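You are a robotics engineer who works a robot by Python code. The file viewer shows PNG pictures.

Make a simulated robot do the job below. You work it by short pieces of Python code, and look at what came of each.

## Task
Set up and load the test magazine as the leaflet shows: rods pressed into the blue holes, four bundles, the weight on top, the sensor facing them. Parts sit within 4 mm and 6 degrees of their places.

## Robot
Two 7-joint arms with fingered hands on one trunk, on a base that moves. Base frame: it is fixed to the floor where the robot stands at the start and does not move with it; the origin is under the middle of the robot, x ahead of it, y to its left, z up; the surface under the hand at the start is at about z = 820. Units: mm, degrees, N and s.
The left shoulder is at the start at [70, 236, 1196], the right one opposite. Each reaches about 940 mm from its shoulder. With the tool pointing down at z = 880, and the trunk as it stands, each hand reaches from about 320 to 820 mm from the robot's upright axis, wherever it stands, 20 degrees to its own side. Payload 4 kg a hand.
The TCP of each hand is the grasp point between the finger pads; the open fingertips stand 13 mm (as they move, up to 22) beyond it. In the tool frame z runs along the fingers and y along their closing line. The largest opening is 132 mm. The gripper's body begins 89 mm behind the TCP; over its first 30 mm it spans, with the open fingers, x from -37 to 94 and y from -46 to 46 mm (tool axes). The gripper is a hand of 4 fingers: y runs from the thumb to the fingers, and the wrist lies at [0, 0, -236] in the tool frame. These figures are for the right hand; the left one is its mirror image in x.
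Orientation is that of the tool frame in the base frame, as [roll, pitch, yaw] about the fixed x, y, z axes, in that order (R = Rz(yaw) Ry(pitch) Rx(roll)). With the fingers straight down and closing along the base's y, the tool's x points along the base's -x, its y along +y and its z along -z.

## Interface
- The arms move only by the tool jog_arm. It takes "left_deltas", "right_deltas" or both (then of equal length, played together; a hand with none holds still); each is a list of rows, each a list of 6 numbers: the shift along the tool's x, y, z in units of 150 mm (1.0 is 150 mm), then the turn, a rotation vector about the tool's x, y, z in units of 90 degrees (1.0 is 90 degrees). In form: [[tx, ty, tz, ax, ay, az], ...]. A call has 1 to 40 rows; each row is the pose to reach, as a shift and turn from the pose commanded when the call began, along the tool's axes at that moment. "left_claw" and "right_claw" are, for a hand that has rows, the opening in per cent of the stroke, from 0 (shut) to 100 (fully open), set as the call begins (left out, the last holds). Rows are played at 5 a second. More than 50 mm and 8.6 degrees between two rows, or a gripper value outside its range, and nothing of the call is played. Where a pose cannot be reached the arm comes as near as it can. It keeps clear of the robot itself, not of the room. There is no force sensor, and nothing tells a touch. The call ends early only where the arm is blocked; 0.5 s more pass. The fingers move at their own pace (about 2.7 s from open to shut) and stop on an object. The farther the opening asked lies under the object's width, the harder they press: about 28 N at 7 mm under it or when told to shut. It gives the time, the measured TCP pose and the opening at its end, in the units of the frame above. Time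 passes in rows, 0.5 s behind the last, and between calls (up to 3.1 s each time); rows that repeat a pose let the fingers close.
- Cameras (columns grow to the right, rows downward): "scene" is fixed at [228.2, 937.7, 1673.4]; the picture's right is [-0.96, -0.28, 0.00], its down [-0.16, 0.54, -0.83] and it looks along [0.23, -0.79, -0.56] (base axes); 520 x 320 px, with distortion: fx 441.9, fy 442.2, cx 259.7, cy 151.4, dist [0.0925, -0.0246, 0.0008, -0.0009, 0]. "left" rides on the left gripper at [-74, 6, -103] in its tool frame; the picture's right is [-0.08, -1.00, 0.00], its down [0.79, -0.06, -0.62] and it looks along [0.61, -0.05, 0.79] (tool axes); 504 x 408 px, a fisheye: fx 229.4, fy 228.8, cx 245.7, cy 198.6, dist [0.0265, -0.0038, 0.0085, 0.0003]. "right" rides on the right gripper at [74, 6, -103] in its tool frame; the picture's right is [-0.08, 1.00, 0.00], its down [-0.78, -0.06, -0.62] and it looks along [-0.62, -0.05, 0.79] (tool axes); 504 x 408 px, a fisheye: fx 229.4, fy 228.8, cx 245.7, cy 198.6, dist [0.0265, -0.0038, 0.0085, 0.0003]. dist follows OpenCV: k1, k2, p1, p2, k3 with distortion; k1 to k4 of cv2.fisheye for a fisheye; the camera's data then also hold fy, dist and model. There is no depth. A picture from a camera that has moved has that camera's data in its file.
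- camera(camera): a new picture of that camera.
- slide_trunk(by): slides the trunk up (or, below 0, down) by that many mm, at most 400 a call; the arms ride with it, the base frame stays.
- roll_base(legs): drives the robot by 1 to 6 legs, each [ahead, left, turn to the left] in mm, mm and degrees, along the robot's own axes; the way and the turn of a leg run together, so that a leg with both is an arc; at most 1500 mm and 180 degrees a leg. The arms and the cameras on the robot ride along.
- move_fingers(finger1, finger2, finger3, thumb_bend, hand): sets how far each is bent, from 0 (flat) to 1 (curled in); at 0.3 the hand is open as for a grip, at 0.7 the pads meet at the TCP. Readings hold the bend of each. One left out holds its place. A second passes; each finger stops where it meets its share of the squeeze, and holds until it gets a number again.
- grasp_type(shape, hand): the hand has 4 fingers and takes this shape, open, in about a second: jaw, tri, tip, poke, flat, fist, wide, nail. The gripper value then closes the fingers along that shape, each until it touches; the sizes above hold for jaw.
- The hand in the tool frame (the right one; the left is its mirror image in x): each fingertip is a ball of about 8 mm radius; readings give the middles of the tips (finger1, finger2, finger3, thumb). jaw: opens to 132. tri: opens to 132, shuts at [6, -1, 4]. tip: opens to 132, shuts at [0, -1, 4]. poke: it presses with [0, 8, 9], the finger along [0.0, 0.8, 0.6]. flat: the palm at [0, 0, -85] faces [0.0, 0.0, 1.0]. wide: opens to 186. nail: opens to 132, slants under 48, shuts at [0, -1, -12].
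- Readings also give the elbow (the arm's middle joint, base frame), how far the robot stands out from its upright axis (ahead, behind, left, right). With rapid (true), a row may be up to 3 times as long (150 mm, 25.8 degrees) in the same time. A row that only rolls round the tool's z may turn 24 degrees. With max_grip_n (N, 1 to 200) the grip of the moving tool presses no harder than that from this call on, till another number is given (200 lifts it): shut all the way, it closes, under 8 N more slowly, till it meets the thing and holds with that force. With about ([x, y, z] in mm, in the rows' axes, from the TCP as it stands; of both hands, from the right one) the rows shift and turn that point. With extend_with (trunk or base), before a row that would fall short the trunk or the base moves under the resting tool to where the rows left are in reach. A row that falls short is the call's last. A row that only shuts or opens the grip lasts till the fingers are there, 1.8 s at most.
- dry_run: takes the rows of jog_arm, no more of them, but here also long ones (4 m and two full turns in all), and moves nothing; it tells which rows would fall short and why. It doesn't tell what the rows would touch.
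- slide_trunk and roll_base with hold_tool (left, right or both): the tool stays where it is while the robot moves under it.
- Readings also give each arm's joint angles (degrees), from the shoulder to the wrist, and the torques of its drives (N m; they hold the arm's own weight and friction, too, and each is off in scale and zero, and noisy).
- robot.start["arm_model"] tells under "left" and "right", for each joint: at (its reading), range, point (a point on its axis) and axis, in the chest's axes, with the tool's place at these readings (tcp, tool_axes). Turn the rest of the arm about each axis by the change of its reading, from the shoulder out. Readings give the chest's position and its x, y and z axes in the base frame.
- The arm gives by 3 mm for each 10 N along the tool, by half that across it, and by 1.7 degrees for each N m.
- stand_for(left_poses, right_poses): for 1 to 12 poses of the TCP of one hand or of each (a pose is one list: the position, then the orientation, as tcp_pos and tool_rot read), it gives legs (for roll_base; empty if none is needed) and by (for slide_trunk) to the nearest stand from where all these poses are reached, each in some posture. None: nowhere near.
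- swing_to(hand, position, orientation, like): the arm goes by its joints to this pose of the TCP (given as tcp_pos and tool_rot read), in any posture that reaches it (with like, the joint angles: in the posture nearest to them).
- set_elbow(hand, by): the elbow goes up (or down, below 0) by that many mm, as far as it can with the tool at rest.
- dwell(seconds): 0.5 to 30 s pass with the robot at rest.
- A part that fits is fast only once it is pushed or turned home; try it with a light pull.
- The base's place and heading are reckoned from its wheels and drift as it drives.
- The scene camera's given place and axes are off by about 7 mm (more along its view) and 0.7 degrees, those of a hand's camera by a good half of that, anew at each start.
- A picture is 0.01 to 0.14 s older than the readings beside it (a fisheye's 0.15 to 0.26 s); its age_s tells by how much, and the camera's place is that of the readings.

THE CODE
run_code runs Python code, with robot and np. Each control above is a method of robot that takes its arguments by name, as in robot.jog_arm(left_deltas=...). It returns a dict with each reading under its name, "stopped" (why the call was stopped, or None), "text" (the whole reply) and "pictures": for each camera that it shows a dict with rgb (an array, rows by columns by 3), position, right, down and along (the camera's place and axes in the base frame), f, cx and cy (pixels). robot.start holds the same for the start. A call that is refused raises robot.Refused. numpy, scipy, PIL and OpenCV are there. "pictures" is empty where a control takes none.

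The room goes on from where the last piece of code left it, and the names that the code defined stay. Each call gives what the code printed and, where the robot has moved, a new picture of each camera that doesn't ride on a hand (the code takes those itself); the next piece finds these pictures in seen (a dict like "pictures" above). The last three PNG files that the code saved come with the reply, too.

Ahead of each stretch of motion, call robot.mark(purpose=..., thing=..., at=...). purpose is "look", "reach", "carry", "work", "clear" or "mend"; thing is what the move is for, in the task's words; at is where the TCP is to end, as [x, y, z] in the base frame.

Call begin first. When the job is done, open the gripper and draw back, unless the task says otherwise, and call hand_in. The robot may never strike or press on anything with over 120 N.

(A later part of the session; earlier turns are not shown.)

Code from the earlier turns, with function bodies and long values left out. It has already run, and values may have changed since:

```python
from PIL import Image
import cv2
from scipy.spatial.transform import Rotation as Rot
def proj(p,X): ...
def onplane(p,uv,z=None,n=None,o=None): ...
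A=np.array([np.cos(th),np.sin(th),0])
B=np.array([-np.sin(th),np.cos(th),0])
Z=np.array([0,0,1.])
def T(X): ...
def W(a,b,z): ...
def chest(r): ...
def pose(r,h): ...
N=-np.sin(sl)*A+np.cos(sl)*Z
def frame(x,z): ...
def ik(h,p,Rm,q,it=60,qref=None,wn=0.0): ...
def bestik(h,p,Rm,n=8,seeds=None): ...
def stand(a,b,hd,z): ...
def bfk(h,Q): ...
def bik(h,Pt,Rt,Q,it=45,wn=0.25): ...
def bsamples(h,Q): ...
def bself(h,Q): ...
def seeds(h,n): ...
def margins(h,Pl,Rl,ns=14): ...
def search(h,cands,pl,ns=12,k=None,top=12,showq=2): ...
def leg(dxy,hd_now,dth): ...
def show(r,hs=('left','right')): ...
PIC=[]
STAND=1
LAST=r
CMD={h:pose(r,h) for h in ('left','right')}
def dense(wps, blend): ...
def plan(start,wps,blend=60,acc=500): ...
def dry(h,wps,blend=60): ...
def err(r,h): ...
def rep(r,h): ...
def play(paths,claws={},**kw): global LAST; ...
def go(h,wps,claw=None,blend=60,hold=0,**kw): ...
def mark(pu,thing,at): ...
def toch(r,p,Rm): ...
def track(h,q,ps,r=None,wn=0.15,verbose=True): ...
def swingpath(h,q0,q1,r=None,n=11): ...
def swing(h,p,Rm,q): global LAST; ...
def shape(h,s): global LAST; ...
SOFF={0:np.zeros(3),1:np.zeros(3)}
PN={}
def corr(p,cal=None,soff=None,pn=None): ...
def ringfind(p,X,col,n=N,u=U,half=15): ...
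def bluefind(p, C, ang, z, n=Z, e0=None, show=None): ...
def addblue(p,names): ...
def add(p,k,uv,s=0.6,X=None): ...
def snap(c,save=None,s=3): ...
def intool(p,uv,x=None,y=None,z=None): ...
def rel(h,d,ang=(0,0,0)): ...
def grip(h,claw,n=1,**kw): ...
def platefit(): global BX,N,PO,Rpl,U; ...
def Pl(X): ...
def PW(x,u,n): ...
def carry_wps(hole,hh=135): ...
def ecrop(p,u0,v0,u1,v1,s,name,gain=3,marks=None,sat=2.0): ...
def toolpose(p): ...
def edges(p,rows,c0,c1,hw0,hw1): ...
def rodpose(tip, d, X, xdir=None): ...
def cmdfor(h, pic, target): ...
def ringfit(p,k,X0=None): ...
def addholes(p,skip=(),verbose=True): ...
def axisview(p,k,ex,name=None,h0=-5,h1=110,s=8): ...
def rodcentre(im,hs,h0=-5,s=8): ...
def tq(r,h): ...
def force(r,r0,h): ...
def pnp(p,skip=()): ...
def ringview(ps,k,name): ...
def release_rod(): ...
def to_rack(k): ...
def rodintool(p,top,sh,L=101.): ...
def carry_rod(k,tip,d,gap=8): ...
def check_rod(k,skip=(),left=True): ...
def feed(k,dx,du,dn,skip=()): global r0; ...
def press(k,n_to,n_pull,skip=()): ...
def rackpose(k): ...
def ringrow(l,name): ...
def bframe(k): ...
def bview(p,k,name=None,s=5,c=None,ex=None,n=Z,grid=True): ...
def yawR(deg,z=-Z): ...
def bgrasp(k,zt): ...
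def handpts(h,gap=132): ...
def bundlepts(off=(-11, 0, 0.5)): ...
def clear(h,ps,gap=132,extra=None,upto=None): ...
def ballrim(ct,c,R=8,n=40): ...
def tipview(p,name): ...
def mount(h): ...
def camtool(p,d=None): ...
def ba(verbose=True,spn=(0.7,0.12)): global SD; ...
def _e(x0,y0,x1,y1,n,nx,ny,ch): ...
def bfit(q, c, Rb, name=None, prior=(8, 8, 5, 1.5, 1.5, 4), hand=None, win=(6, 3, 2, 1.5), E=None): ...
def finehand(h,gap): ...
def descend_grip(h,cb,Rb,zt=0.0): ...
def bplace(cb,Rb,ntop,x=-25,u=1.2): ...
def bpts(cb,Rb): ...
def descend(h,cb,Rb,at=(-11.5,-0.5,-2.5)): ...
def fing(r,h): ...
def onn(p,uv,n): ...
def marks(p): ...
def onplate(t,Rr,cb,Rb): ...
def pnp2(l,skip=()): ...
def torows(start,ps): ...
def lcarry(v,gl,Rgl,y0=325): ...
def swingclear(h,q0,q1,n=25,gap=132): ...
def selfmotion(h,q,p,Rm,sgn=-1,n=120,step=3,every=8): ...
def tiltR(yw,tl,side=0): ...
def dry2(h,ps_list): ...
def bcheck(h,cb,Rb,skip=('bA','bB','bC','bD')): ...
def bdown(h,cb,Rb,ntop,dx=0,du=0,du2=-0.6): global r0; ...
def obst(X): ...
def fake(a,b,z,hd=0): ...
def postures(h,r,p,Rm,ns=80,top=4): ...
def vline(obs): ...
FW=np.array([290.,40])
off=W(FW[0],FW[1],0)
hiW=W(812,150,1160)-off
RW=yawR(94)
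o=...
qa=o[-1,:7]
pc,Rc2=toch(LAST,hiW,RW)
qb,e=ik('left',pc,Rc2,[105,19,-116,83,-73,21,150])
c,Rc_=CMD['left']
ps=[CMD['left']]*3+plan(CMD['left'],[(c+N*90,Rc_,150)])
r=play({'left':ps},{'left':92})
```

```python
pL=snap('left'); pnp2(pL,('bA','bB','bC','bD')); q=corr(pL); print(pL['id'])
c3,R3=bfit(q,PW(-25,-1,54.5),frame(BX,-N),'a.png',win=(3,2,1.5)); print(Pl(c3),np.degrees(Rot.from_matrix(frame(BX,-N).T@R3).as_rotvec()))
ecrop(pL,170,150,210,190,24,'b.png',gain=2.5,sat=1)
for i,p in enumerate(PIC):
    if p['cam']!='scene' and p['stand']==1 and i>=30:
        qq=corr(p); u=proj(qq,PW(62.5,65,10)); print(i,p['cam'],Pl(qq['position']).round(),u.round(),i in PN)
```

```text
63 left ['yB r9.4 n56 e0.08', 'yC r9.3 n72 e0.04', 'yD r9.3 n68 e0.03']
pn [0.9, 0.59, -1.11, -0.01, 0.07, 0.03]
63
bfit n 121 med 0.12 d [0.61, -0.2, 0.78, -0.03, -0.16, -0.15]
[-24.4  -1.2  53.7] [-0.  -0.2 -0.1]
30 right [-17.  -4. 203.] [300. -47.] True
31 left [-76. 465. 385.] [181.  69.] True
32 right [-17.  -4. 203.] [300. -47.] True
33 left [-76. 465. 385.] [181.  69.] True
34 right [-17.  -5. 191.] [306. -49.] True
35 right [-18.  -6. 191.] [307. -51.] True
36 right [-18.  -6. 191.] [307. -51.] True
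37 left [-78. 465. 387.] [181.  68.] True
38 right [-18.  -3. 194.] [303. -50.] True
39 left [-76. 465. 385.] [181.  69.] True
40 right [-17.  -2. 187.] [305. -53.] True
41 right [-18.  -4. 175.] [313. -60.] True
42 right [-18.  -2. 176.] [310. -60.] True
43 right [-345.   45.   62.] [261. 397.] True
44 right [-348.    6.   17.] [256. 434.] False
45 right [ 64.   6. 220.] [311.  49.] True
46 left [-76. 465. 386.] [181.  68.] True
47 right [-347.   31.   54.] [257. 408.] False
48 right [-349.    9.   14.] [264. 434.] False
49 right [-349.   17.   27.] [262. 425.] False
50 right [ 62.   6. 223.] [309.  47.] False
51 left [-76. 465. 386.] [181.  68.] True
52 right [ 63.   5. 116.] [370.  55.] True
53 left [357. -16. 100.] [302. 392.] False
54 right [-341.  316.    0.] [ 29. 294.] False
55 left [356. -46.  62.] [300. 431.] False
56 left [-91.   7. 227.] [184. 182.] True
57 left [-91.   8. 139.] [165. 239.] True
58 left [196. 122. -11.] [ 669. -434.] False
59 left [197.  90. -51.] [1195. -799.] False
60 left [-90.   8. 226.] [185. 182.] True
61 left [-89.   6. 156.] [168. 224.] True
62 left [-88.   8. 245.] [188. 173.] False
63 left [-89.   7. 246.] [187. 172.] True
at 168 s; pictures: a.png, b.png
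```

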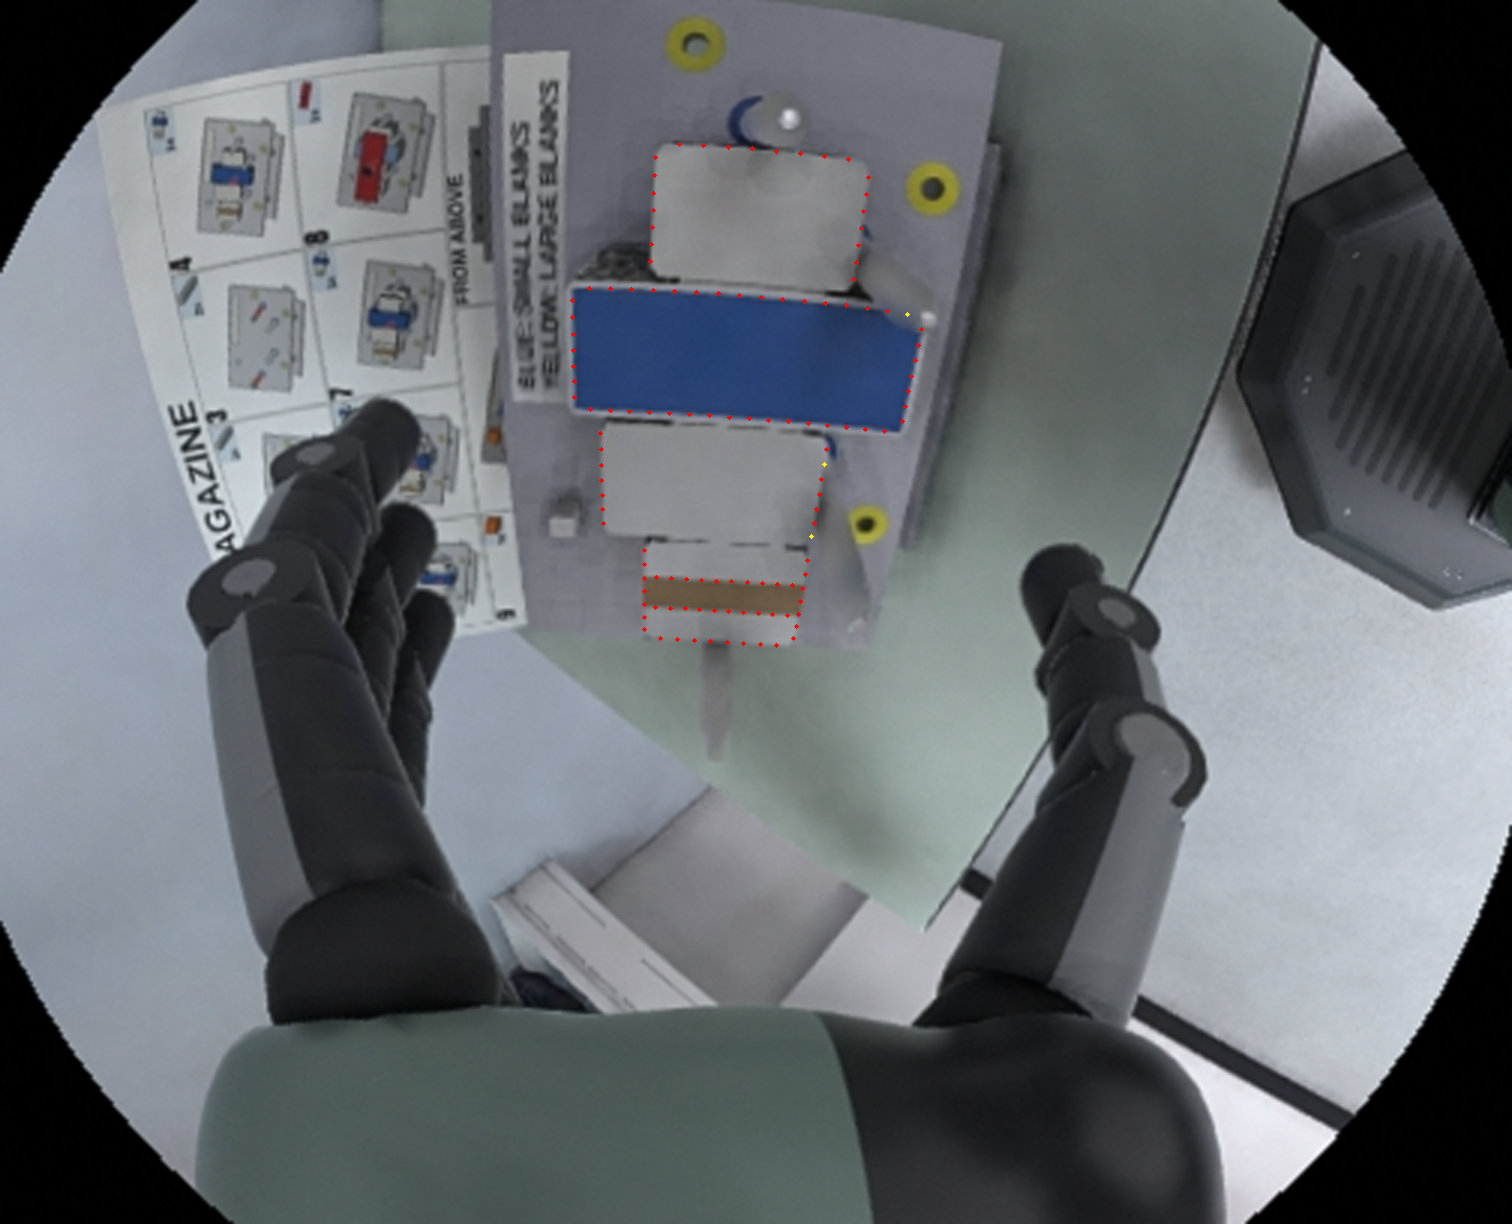

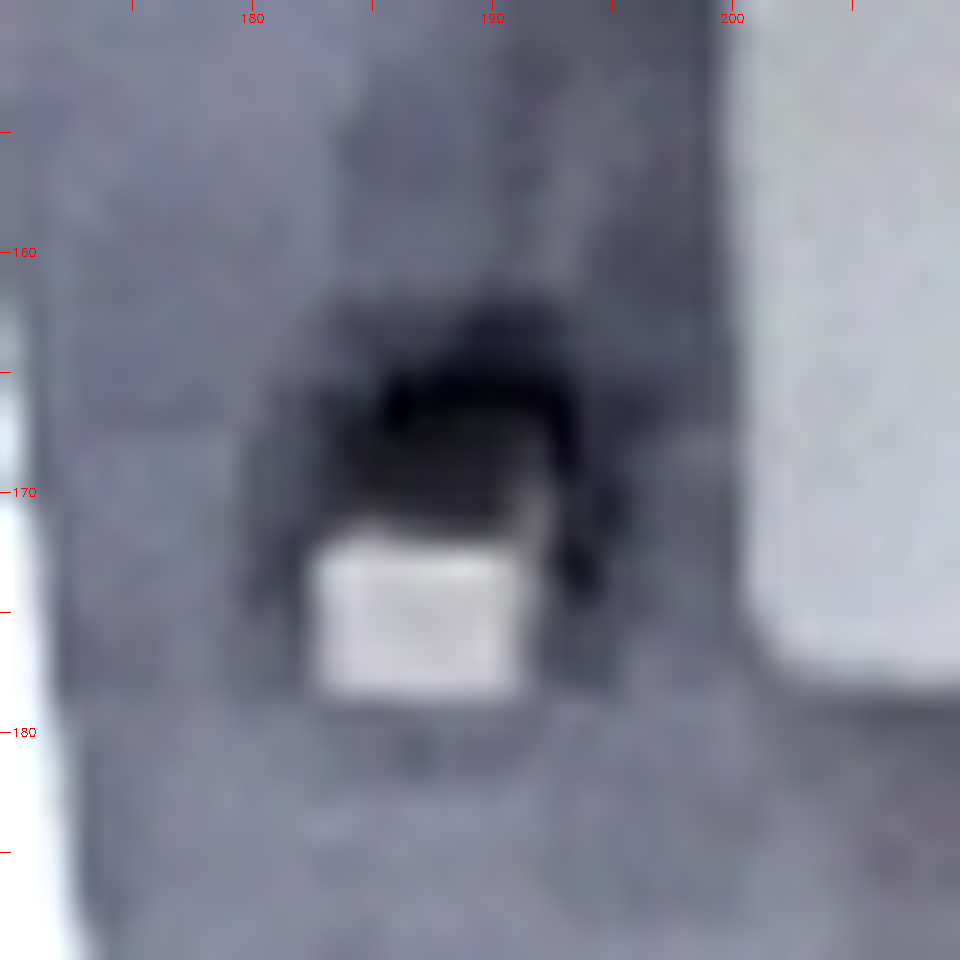

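```python
qL=np.array(LAST['left_joint angles']); RW=yawR(94); hiW=W(522,110,1160)
qh=postures('left',LAST,hiW,RW)
swingpath('left',qL,qh); swingclear('left',qL,qh)
via=(W(430,200,1070),tiltR(90,45))
dry('left',[via+(240,)])
dry('left',[(W(330,150,1090),tiltR(90,40),240),(hiW,RW,240)])
dry('left',[(W(300,250,1090),tiltR(90,40),240),(W(400,300,1130),tiltR(90,20),240),(hiW,RW,240)])
```

```text
[ 108   15 -115   78  -73   21  155] margin 10 leaf 278 elbow [ 319  306 1531]
[ 108   15 -115   78  -73   21  155] margin 10 leaf 278 elbow [ 319  306 1531]
[ 108   16 -114   78  -74   20  155] margin 9 leaf 278 elbow [ 319  307 1529]
[ 107   16 -114   78  -74   20  155] margin 9 leaf 278 elbow [ 319  307 1528]
[ 282   33 1030] z [ 0.6 -0.  -0.8] elbow [  79  350 1118] 76
[ 302  -16 1018] z [ 0.6 -0.2 -0.8] elbow [ 129  345 1134] 103
[ 317  -51 1006] z [ 0.6 -0.3 -0.8] elbow [ 176  339 1158] 132
[331 -70 993] z [ 0.5 -0.3 -0.8] elbow [ 218  334 1190] 163
[349 -72 982] z [ 0.4 -0.3 -0.9] elbow [ 255  329 1228] 181
[372 -58 977] z [ 0.3 -0.3 -0.9] elbow [ 285  325 1271] 195
[400 -32 983] z [ 0.2 -0.2 -0.9] elbow [ 308  321 1320] 208
[ 433    2 1003] z [ 0.2 -0.1 -1. ] elbow [ 324  316 1371] 216
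[ 466   40 1040] z [ 0.1 -0.1 -1. ] elbow [ 331  313 1424] 219
[ 497   77 1092] z [ 0. -0. -1.] elbow [ 329  309 1478] 216
[ 522  109 1160] z [-0. -0. -1.] elbow [ 319  306 1531] 207
25 {'hand': {'plate': (2, 13), 'rods': (1, 13), 'leaf': (118, 21), 'table': (112, 10), 'wall': (283, 24)}}
arm {'plate': 81, 'rods': 34, 'leaf': 209, 'table': 211, 'wall': 319}
off line 136
8 every row is in reach
left fingertips at the last pose, as now bent (base frame): [[512.0, -24.0, 1115.0], [521.0, -3.0, 1115.0], [531.0, 18.0, 1114.0], [429.0, 36.0, 1017.0]]
12 left hand would fall short: row 7, 8, 9, 10, 11, 12 (row 7: joint 6 at its end (1 is at the shoulder); short by 9.0 mm and 2.0 degrees; another posture of the arm reaches the last pose; with extend_with the robot looks for a place from which the rows are in reach)
left fingertips at the last pose, as now bent (base frame): [[580.0, -146.0, 1154.0], [588.0, -124.0, 1154.0], [595.0, -102.0, 1153.0], [455.0, -78.0, 1157.0]]
16 left hand would fall short: row 4, 5, 6, 7, 8, 9, 10, 11, 12, 13, 14, 15, 16 (row 4: joint 4 at its end (1 is at the shoulder); short by 39.0 mm and 0.0 degrees; another posture of the arm reaches the last pose; with extend_with the robot looks for a place from which the rows are in reach)
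left fingertips at the last pose, as now bent (base frame): [[580.0, -146.0, 1154.0], [588.0, -124.0, 1154.0], [595.0, -102.0, 1153.0], [455.0, -78.0, 1157.0]]
at 168 s; pictures: scene
```

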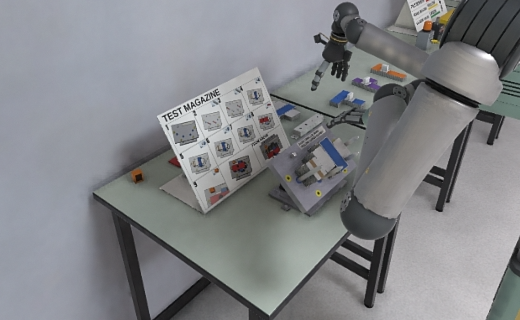

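```python
def drywp(h,wps,blend=60):
    ps=plan(CMD[h],wps,blend); k=max(1,int(np.ceil(len(ps)/39))); ps2=ps[k-1::k]+([ps[-1]] if len(ps)%k else [])
    return len(ps),dry2(h,ps2)
import itertools
for a_,b_,z_,tl,yw in [(430,200,1070,45,90),(480,200,1070,45,90),(500,100,1090,45,90),(480,250,1030,30,90),(450,250,1000,10,90),(450,150,1080,20,60),(450,250,1080,20,130),(480,150,1100,60,90),(450,250,1080,45,130),(450,250,1080,45,50)]:
    print((a_,b_,z_,tl,yw),drywp('left',[(W(a_,b_,z_),tiltR(yw,tl),240),(hiW,RW,240)])[1][:150])
r_=robot.dry_run(left_deltas=torows(CMD['left'],plan(CMD['left'],[via+(240,)]))); print(r_.keys())
```

```text
(430, 200, 1070, 45, 90) left hand would fall short: row 10, 11, 12, 13, 14 (row 10: joint 6 at its end (1 is at the shoulder); short by 7.0 mm and 2.0 degrees; another postur
(480, 200, 1070, 45, 90) left hand would fall short: row 11, 12, 13, 14 (row 11: joint 6 at its end (1 is at the shoulder); short by 17.0 mm and 6.0 degrees; another posture o
(500, 100, 1090, 45, 90) left hand would fall short: row 10, 11, 12, 13 (row 10: joint 6 at its end (1 is at the shoulder); short by 9.0 mm and 5.0 degrees; another posture of
(480, 250, 1030, 30, 90) left hand would fall short: row 11, 12, 13, 14 (row 11: joint 6 at its end (1 is at the shoulder); short by 33.0 mm and 5.0 degrees; another posture o
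(450, 250, 1000, 10, 90) left hand would fall short: row 10, 11, 12, 13, 14 (row 10: joint 6 at its end (1 is at the shoulder); short by 42.0 mm and 2.0 degrees; another postu
(450, 150, 1080, 20, 60) left hand would fall short: row 9, 10, 11, 12, 13, 14 (row 9: joint 6 at its end (1 is at the shoulder); short by 19.0 mm and 6.0 degrees; another pos
(450, 250, 1080, 20, 130) left hand would fall short: row 10, 11, 12, 13, 14, 15, 16 (row 10: joint 6 at its end (1 is at the shoulder); short by 8.0 mm and 2.0 degrees; anothe
(480, 150, 1100, 60, 90) every row is in reach
(450, 250, 1080, 45, 130) left hand would fall short: row 14, 15, 16, 17, 18 (row 14: joint 6 at its end (1 is at the shoulder); short by 18.0 mm and 6.0 degrees; another postu
(450, 250, 1080, 45, 50) every row is in reach
dict_keys(['stopped', 'text', 'every row is in reach', 'left fingertips at the last pose, as now bent (base frame)', 'pictures'])
at 168 s; pictures: scene
```

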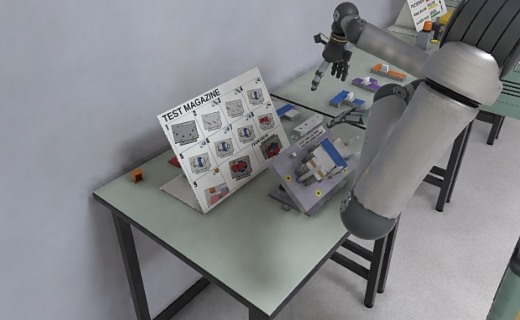

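```python
wl=[(W(480,150,1100),tiltR(90,60),240),(hiW,RW,240)]
psL=plan(CMD['left'],wl); clear('left',psL)
for tl in (50,55):
    print(tl,drywp('left',[(W(470,140,1110),tiltR(90,tl),240),(hiW,RW,240)])[1][:100])
print(T(chest(LAST)[0]))
g4,R4=bgrasp('B4',836); print(T(g4))
for zc in (1436,1400,1360):
    f=fake(210,40,zc); print('chest',zc)
    postures('right',f,g4,R4,top=1)
    postures('right',f,g4+Z*124,R4,top=1)
    postures('left',f,W(808,132,840),RW,top=1)
    postures('left',f,W(812,150,1160),RW,top=1)
```

```text
15 {'hand': {'plate': (45, 5), 'rods': (12, 2), 'leaf': (131, 14), 'table': (148, 0), 'wall': (283, 14)}}
50 left hand would fall short: row 11, 12, 13, 14 (row 11: joint 6 at its end (1 is at the shoulder); s
55 left hand would fall short: row 11, 12, 13, 14 (row 11: joint 6 at its end (1 is at the shoulder); s
[ -75.9   -0.1 1436.1]
[ 748.4 -288.1  836. ]
chest 1436
[  71   36 -116   66  -49    0 -141] margin 30 leaf 144 elbow [ 552 -380 1331]
[  88   44 -119   85  -59    1 -134] margin 24 leaf 172 elbow [ 541 -419 1414]
[  66    1 -106   34  -61    0  130] margin 22 leaf 36 elbow [ 592  254 1289]
[ 108   15 -115   77  -73   21  155] margin 10 leaf 260 elbow [ 605  343 1531]
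chest 1400
[  75   40 -116   73  -53    0 -139] margin 30 leaf 144 elbow [ 549 -395 1318]
[  92   46 -117   88  -63    2 -133] margin 20 leaf 172 elbow [ 535 -427 1396]
[  71    5 -107   45  -63    0  136] margin 20 leaf 36 elbow [ 604  281 1280]
[ 112   14 -117   77  -74   26  155] margin 9 leaf 260 elbow [ 597  340 1521]
chest 1360
[  80   42 -116   79  -56    0 -137] margin 27 leaf 144 elbow [ 545 -408 1305]
[  97   47 -119   92  -66    4 -131] margin 17 leaf 172 elbow [ 530 -432 1382]
[  76    8 -109   54  -65    0  142] margin 18 leaf 36 elbow [ 613  300 1270]
[ 120   12 -123   78  -70   34  156] margin 13 leaf 260 elbow [ 582  329 1520]
at 168 s; pictures: scene
```

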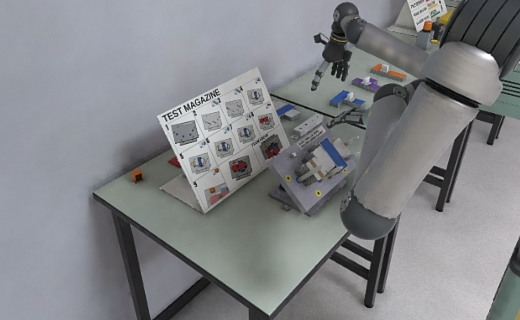

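```python
wl=[(W(330,70,1090),tiltR(90,45),240),(W(480,150,1100),tiltR(90,60),240),(hiW,RW,240)]
psL=plan(CMD['left'],wl); clear('left',psL); print(drywp('left',wl))
qR=np.array(LAST['right_joint angles'])
pR0=W(460,-328,940)
wr=[(pR0,R4,200)]; psR=plan(CMD['right'],wr); clear('right',psR); print(drywp('right',wr))
o=track('right',qR,psR,verbose=False); print(o[-1].astype(int))
f=fake(214,40,1436)
o2=track('right',o[-1][:7],plan((pR0+A*290+B*40,R4),[(g4,R4,100)]),r=f)
print(T(chest(LAST)[0]),LAST.keys())
```

```text
15 {'hand': {'plate': (47, 6), 'rods': (36, 1), 'leaf': (131, 14), 'table': (153, 0), 'wall': (283, 14)}}
(15, 'every row is in reach')
6 {'hand': {'plate': (134, 2), 'rods': (209, 5), 'leaf': (143, 0), 'table': (105, 5), 'wall': (260, 0)}}
(6, 'every row is in reach')
[  15    7    1   88   25 -106   66    0  125]
[[  15    6    2   87   24 -104   66    0  123]
 [  15    5    2   85   24 -102   65    0  120]
 [  14    4    3   82   24  -99   65    0  118]
 [  14    3    4   80   24  -96   64    0  115]
 [  15    2    5   77   24  -93   63    0  113]
 [  15    1    7   74   24  -90   62    0  111]
 [  15    1    7   72   24  -88   62    0  110]]
[ 15   1   7  72  24 -88  62   0 110]
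[ -75.9   -0.1 1436.1] dict_keys(['stopped', 'text', 'clock', 'left_tcp_pos', 'left_tool_rot', 'left_finger_gap', 'left_shape', 'left_bend', 'left_fingertips', 'left_joint angles', 'left_joint torques', 'left_elbow', 'right_tcp_pos', 'right_tool_rot', 'right_finger_gap', 'right_shape', 'right_bend', 'right_fingertips', 'right_joint angles', 'right_joint torques', 'right_elbow', "left joints allow a turn about the tool's z of", 'trunk travel left (down, up)', 'robot x, y, heading', 'stands out', 'chest position', 'chest axes', 'pictures'])
at 168 s; pictures: scene
```

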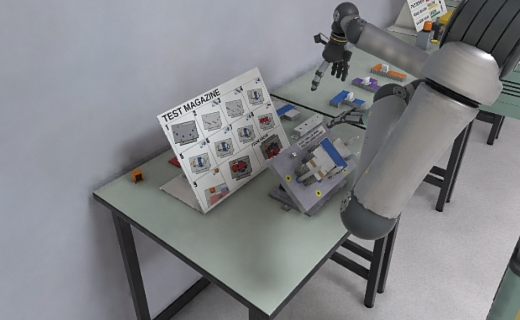

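```python
print(LAST['stands out'],LAST['trunk travel left (down, up)'],robot.start['chest position'])
s=snap('scene'); im=cv2.resize(s['rgb'],None,fx=3,fy=3,interpolation=cv2.INTER_CUBIC); q=corr(s)
for z in (900,1000,1100,1200,1300,1436):
    for a_ in (-181,-81,19,69):
        u=(proj(q,W(a_,0,z))+0.5)*3; cv2.circle(im,(int(u[0]),int(u[1])),4,(255,0,0),-1); cv2.putText(im,f'{a_},{z}',(int(u[0])+4,int(u[1])),0,0.45,(255,255,0),1)
Image.fromarray(im).save('a.png')
pr=snap('right','b.png')
```

```text
[713.0, 288.0, 425.0, 374.0] [-914.0, 26.0] [2.6, -1.6, 1195.5]
at 168 s; pictures: a.png, b.png
```

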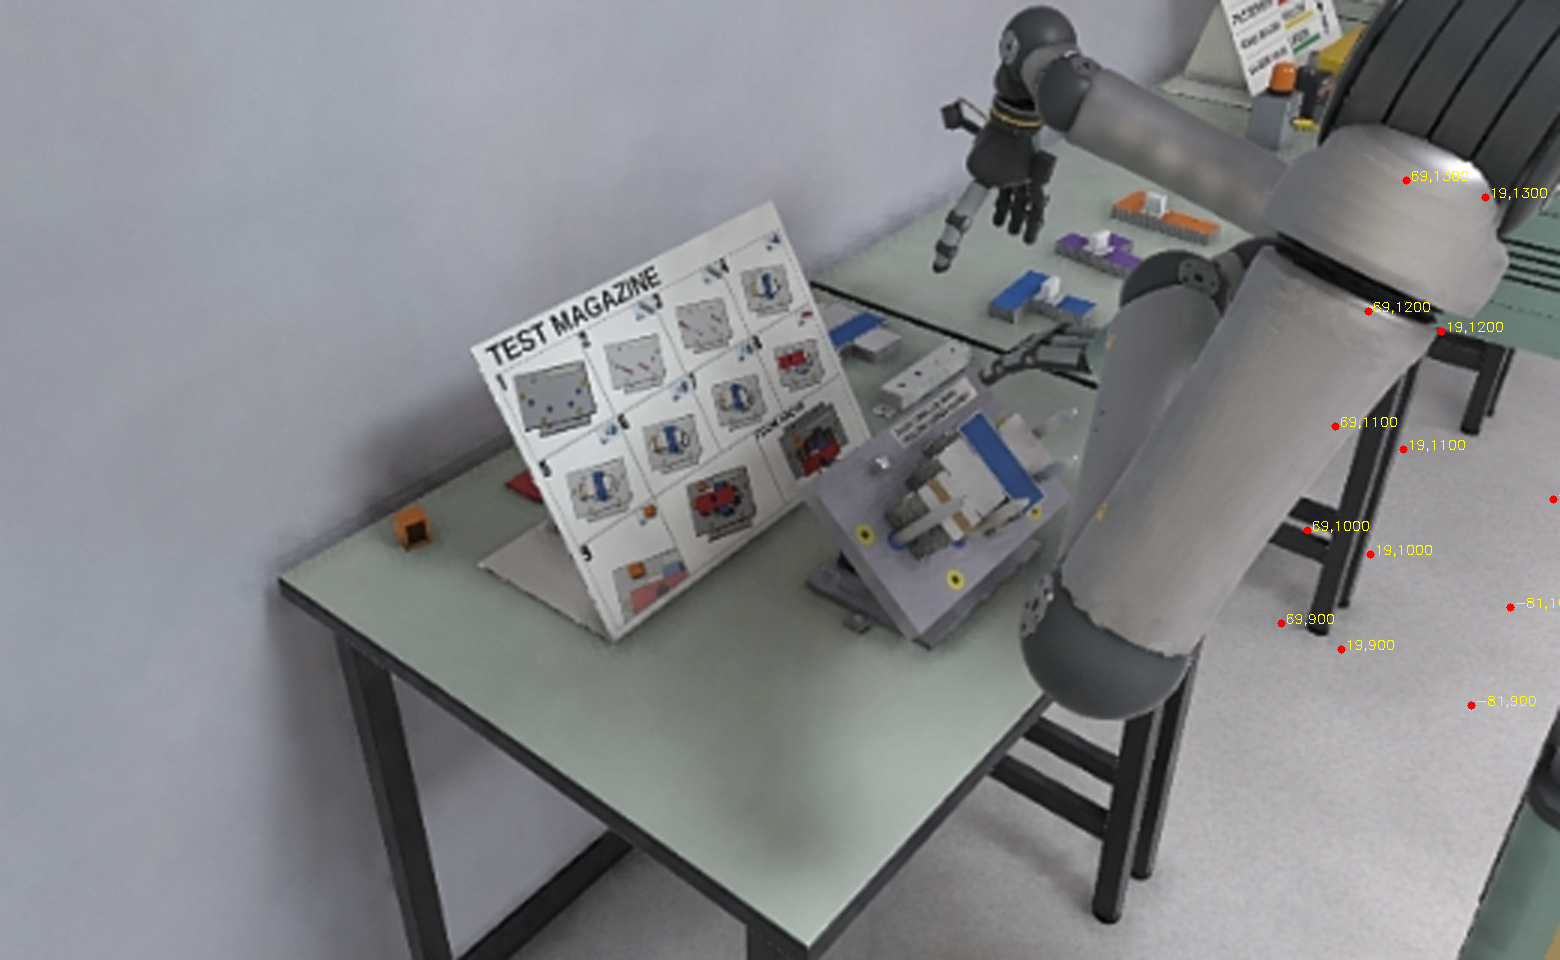

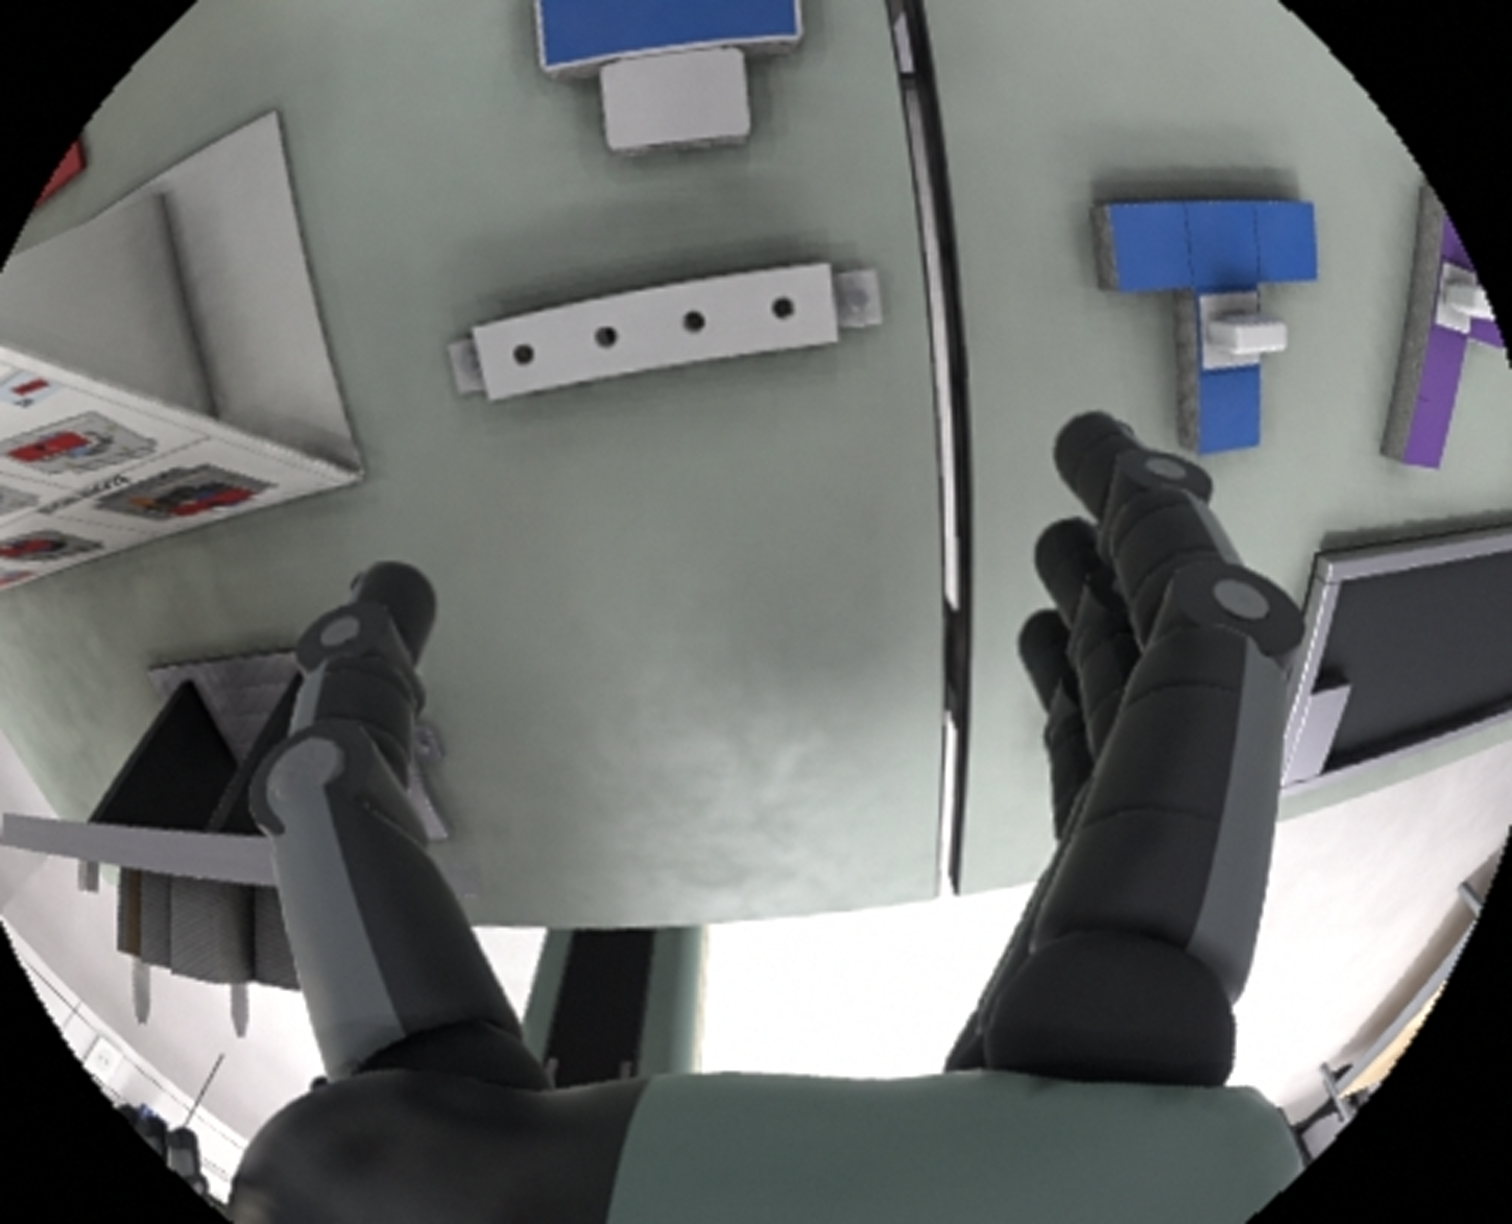

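```python
def armclear(h,q,r):
    c,Rb=chest(r); Ps,rs=bsamples(h,np.atleast_2d(q)); d=obst(Ps@Rb.T+c); return {k:int((v-rs).min()) for k,v in d.items()}
for s_ in np.linspace(0,1,5): print(armclear('right',o[-1][:7],fake(-76+290*s_,40*s_,1436)))
print(armclear('right',o2[:,:7],fake(214,40,1436)))
mark('reach','weight',W(808,132,850))
n=len(psL); psR2=plan(CMD['right'],[(pR0,R4,70)]); print(len(psR2))
r=play({'left':psL,'right':psR2},{'left':60})
print(T(np.array(r['left_elbow'])),T(np.array(r['right_elbow'])),r['stands out'])
```

```text
{'plate': 194, 'rods': 225, 'leaf': 257, 'table': 186, 'wall': 328}
{'plate': 195, 'rods': 209, 'leaf': 218, 'table': 186, 'wall': 255}
{'plate': 178, 'rods': 186, 'leaf': 180, 'table': 186, 'wall': 183}
{'plate': 161, 'rods': 174, 'leaf': 156, 'table': 186, 'wall': 110}
{'plate': 139, 'rods': 183, 'leaf': 120, 'table': 186, 'wall': 38}
{'plate': 114, 'rods': 157, 'leaf': 98, 'table': 81, 'wall': 38}
11
left stop None t 172.1 T [ 519.9  109.3 1159.8] err(tool) [-0.5 -2.1  0.2] [0.1, 0.0, -0.0] gap 79.3 q [ 104   18 -107   79  -79   15  153] chz 1437.4
right stop None t 172.1 T [ 459.1 -328.   938.5] err(tool) [-0.9  0.   1.5] [-0.1, 0.0, -0.0] gap 121.9 q [  15    8    0   89   27 -106   65] chz 1437.4
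[ 323.8  316.4 1513.7] [ 112.1 -287.6 1110.5] [674.0, 288.0, 395.0, 412.0]
at 172 s; pictures: scene
```

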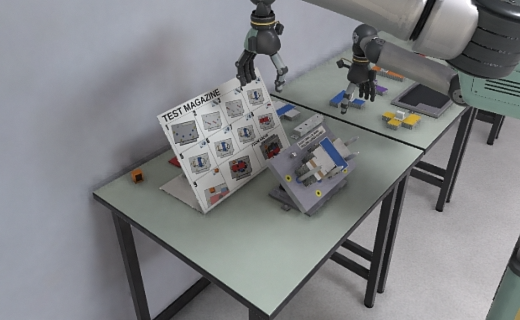

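```python
pl=snap('left','a.png'); pr=snap('right','b.png'); print(pl['id'],pr['id'],LAST['robot x, y, heading'],SOFF)
```

```text
66 67 [-75.2, 30.8, -23.1] {0: array([ 1.2, -1.4,  0.2]), 1: array([0., 0., 0.])}
at 172 s; pictures: a.png, b.png
```

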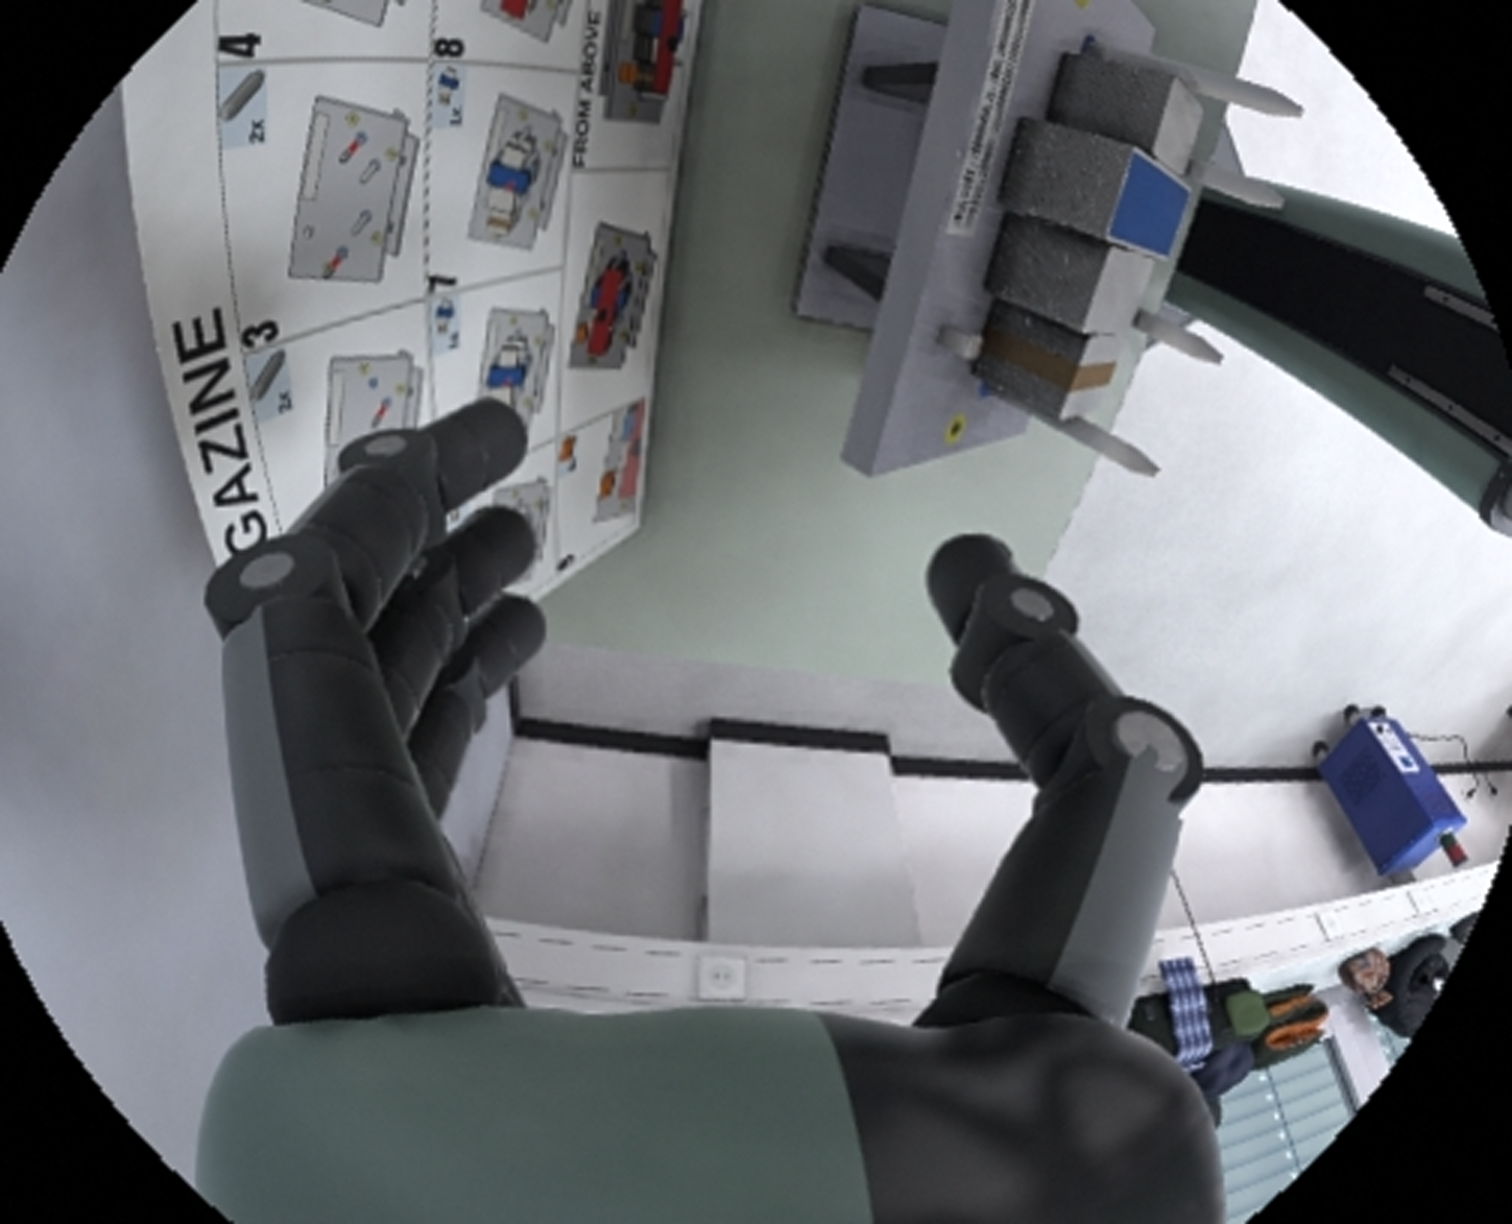

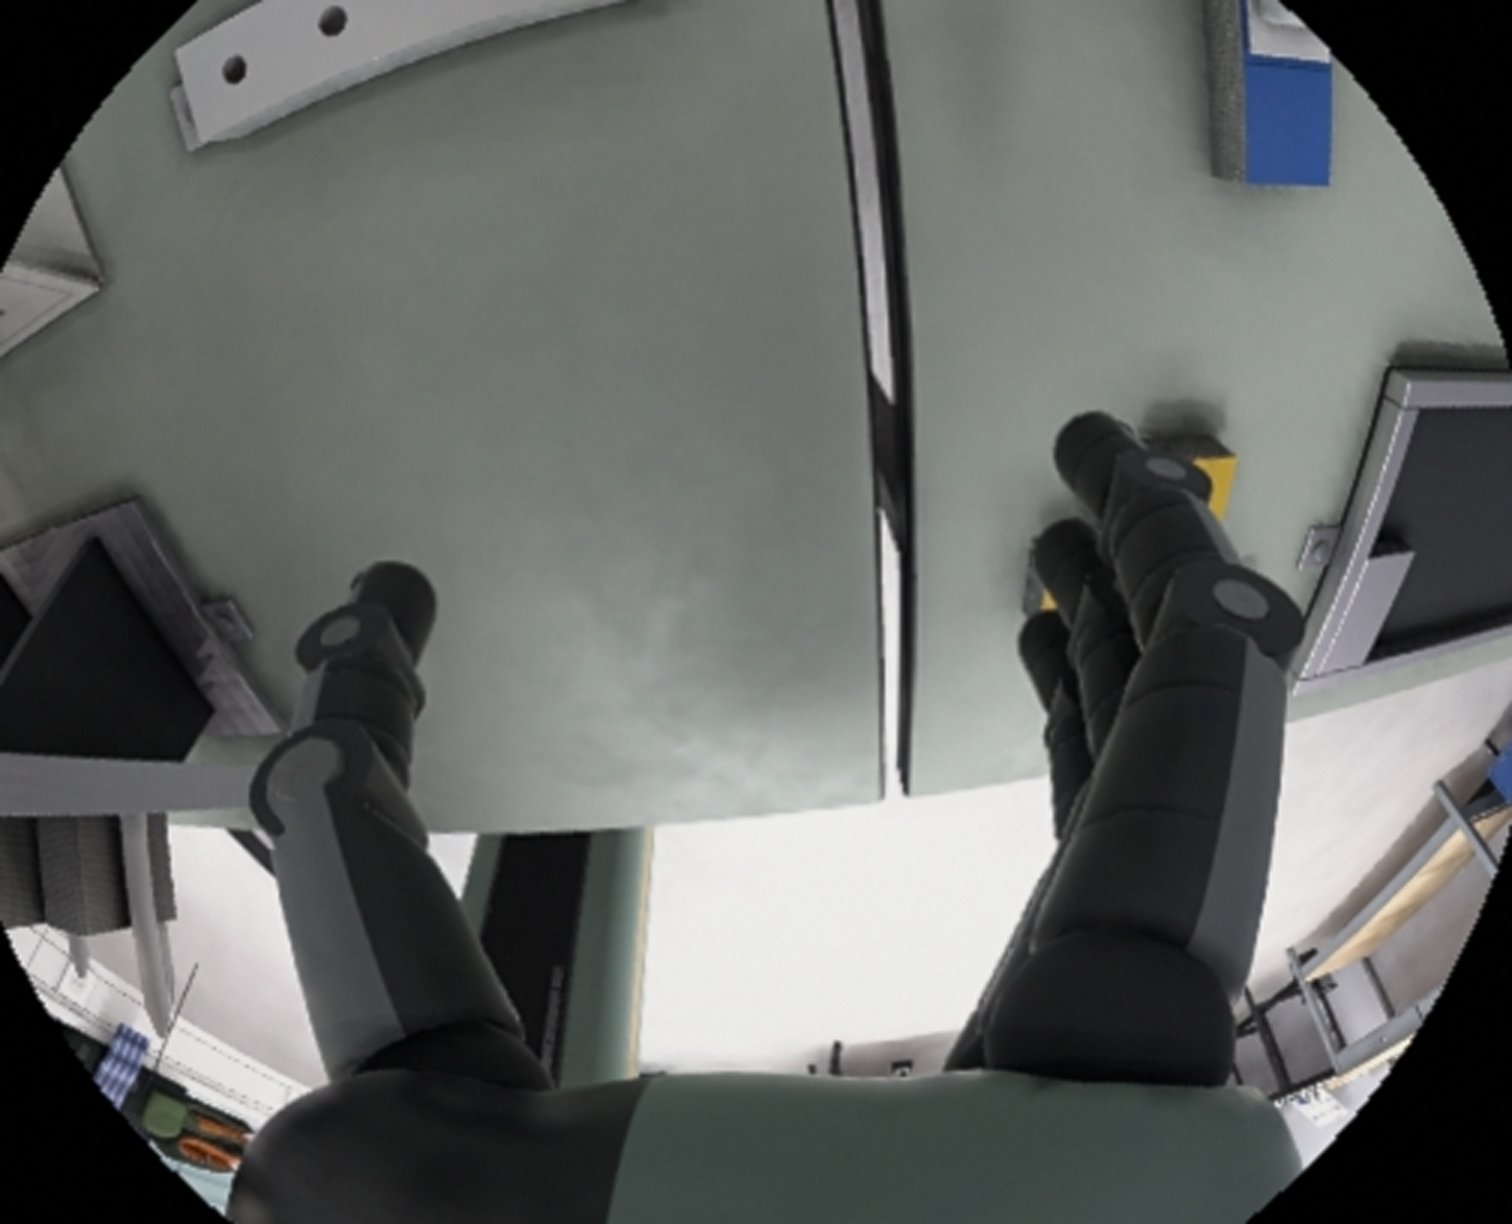

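```python
q=corr(pl); nrm=-0.866*A+0.5*Z
for uv in [(124/3,95/3),(150/3,300/3),(212/3,550/3)]:
    print(T(onplane(q,uv,n=nrm,o=W(563,0,820))))
print(T(np.array(LAST['left_fingertips'])))
```

```text
[ 713.5   18.1 1080.6]
[ 713.4   83.8 1080.5]
[ 713.7  182.8 1081. ]
[[-39.9  34.3   5.3]
 [-18.4  43.4   4.3]
 [  2.6  52.9   5.8]
 [ 18.5 -45.2   3.8]]
at 172 s; pictures: none, as the robot has not moved
```

```python
def roll(legs,st,**kw):
    global LAST,STAND
    r=robot.roll_base(legs=legs,**kw); LAST=r; STAND=st
    for h in ('left','right'): CMD[h]=pose(r,h)
    print(r['stopped'],r['robot x, y, heading'],T(np.r_[r['robot x, y, heading'][:2],0]),r['clock'],r['chest position'])
    for h in ('left','right'): print(h,T(CMD[h][0]),np.array(r[h+'_joint angles']).astype(int))
    return r
mark('reach','fourth bundle',g4+Z*100)
r=roll([[290,40,0]],2)
pl=snap('left','a.png'); pr=snap('right','b.png'); print(pl['id'],pr['id'],pl['stand'])
```

```text
None [204.7, -42.9, -23.3] [205.2  40.5   0. ] 175.0 [211.1, -45.1, 1435.6]
left [ 805.6  151.9 1158.9] [ 104   18 -107   79  -79   15  153]
right [ 747.1 -285.9  939.8] [  15    8    0   89   27 -106   65]
68 69 2
at 175 s; pictures: scene, a.png, b.png
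```

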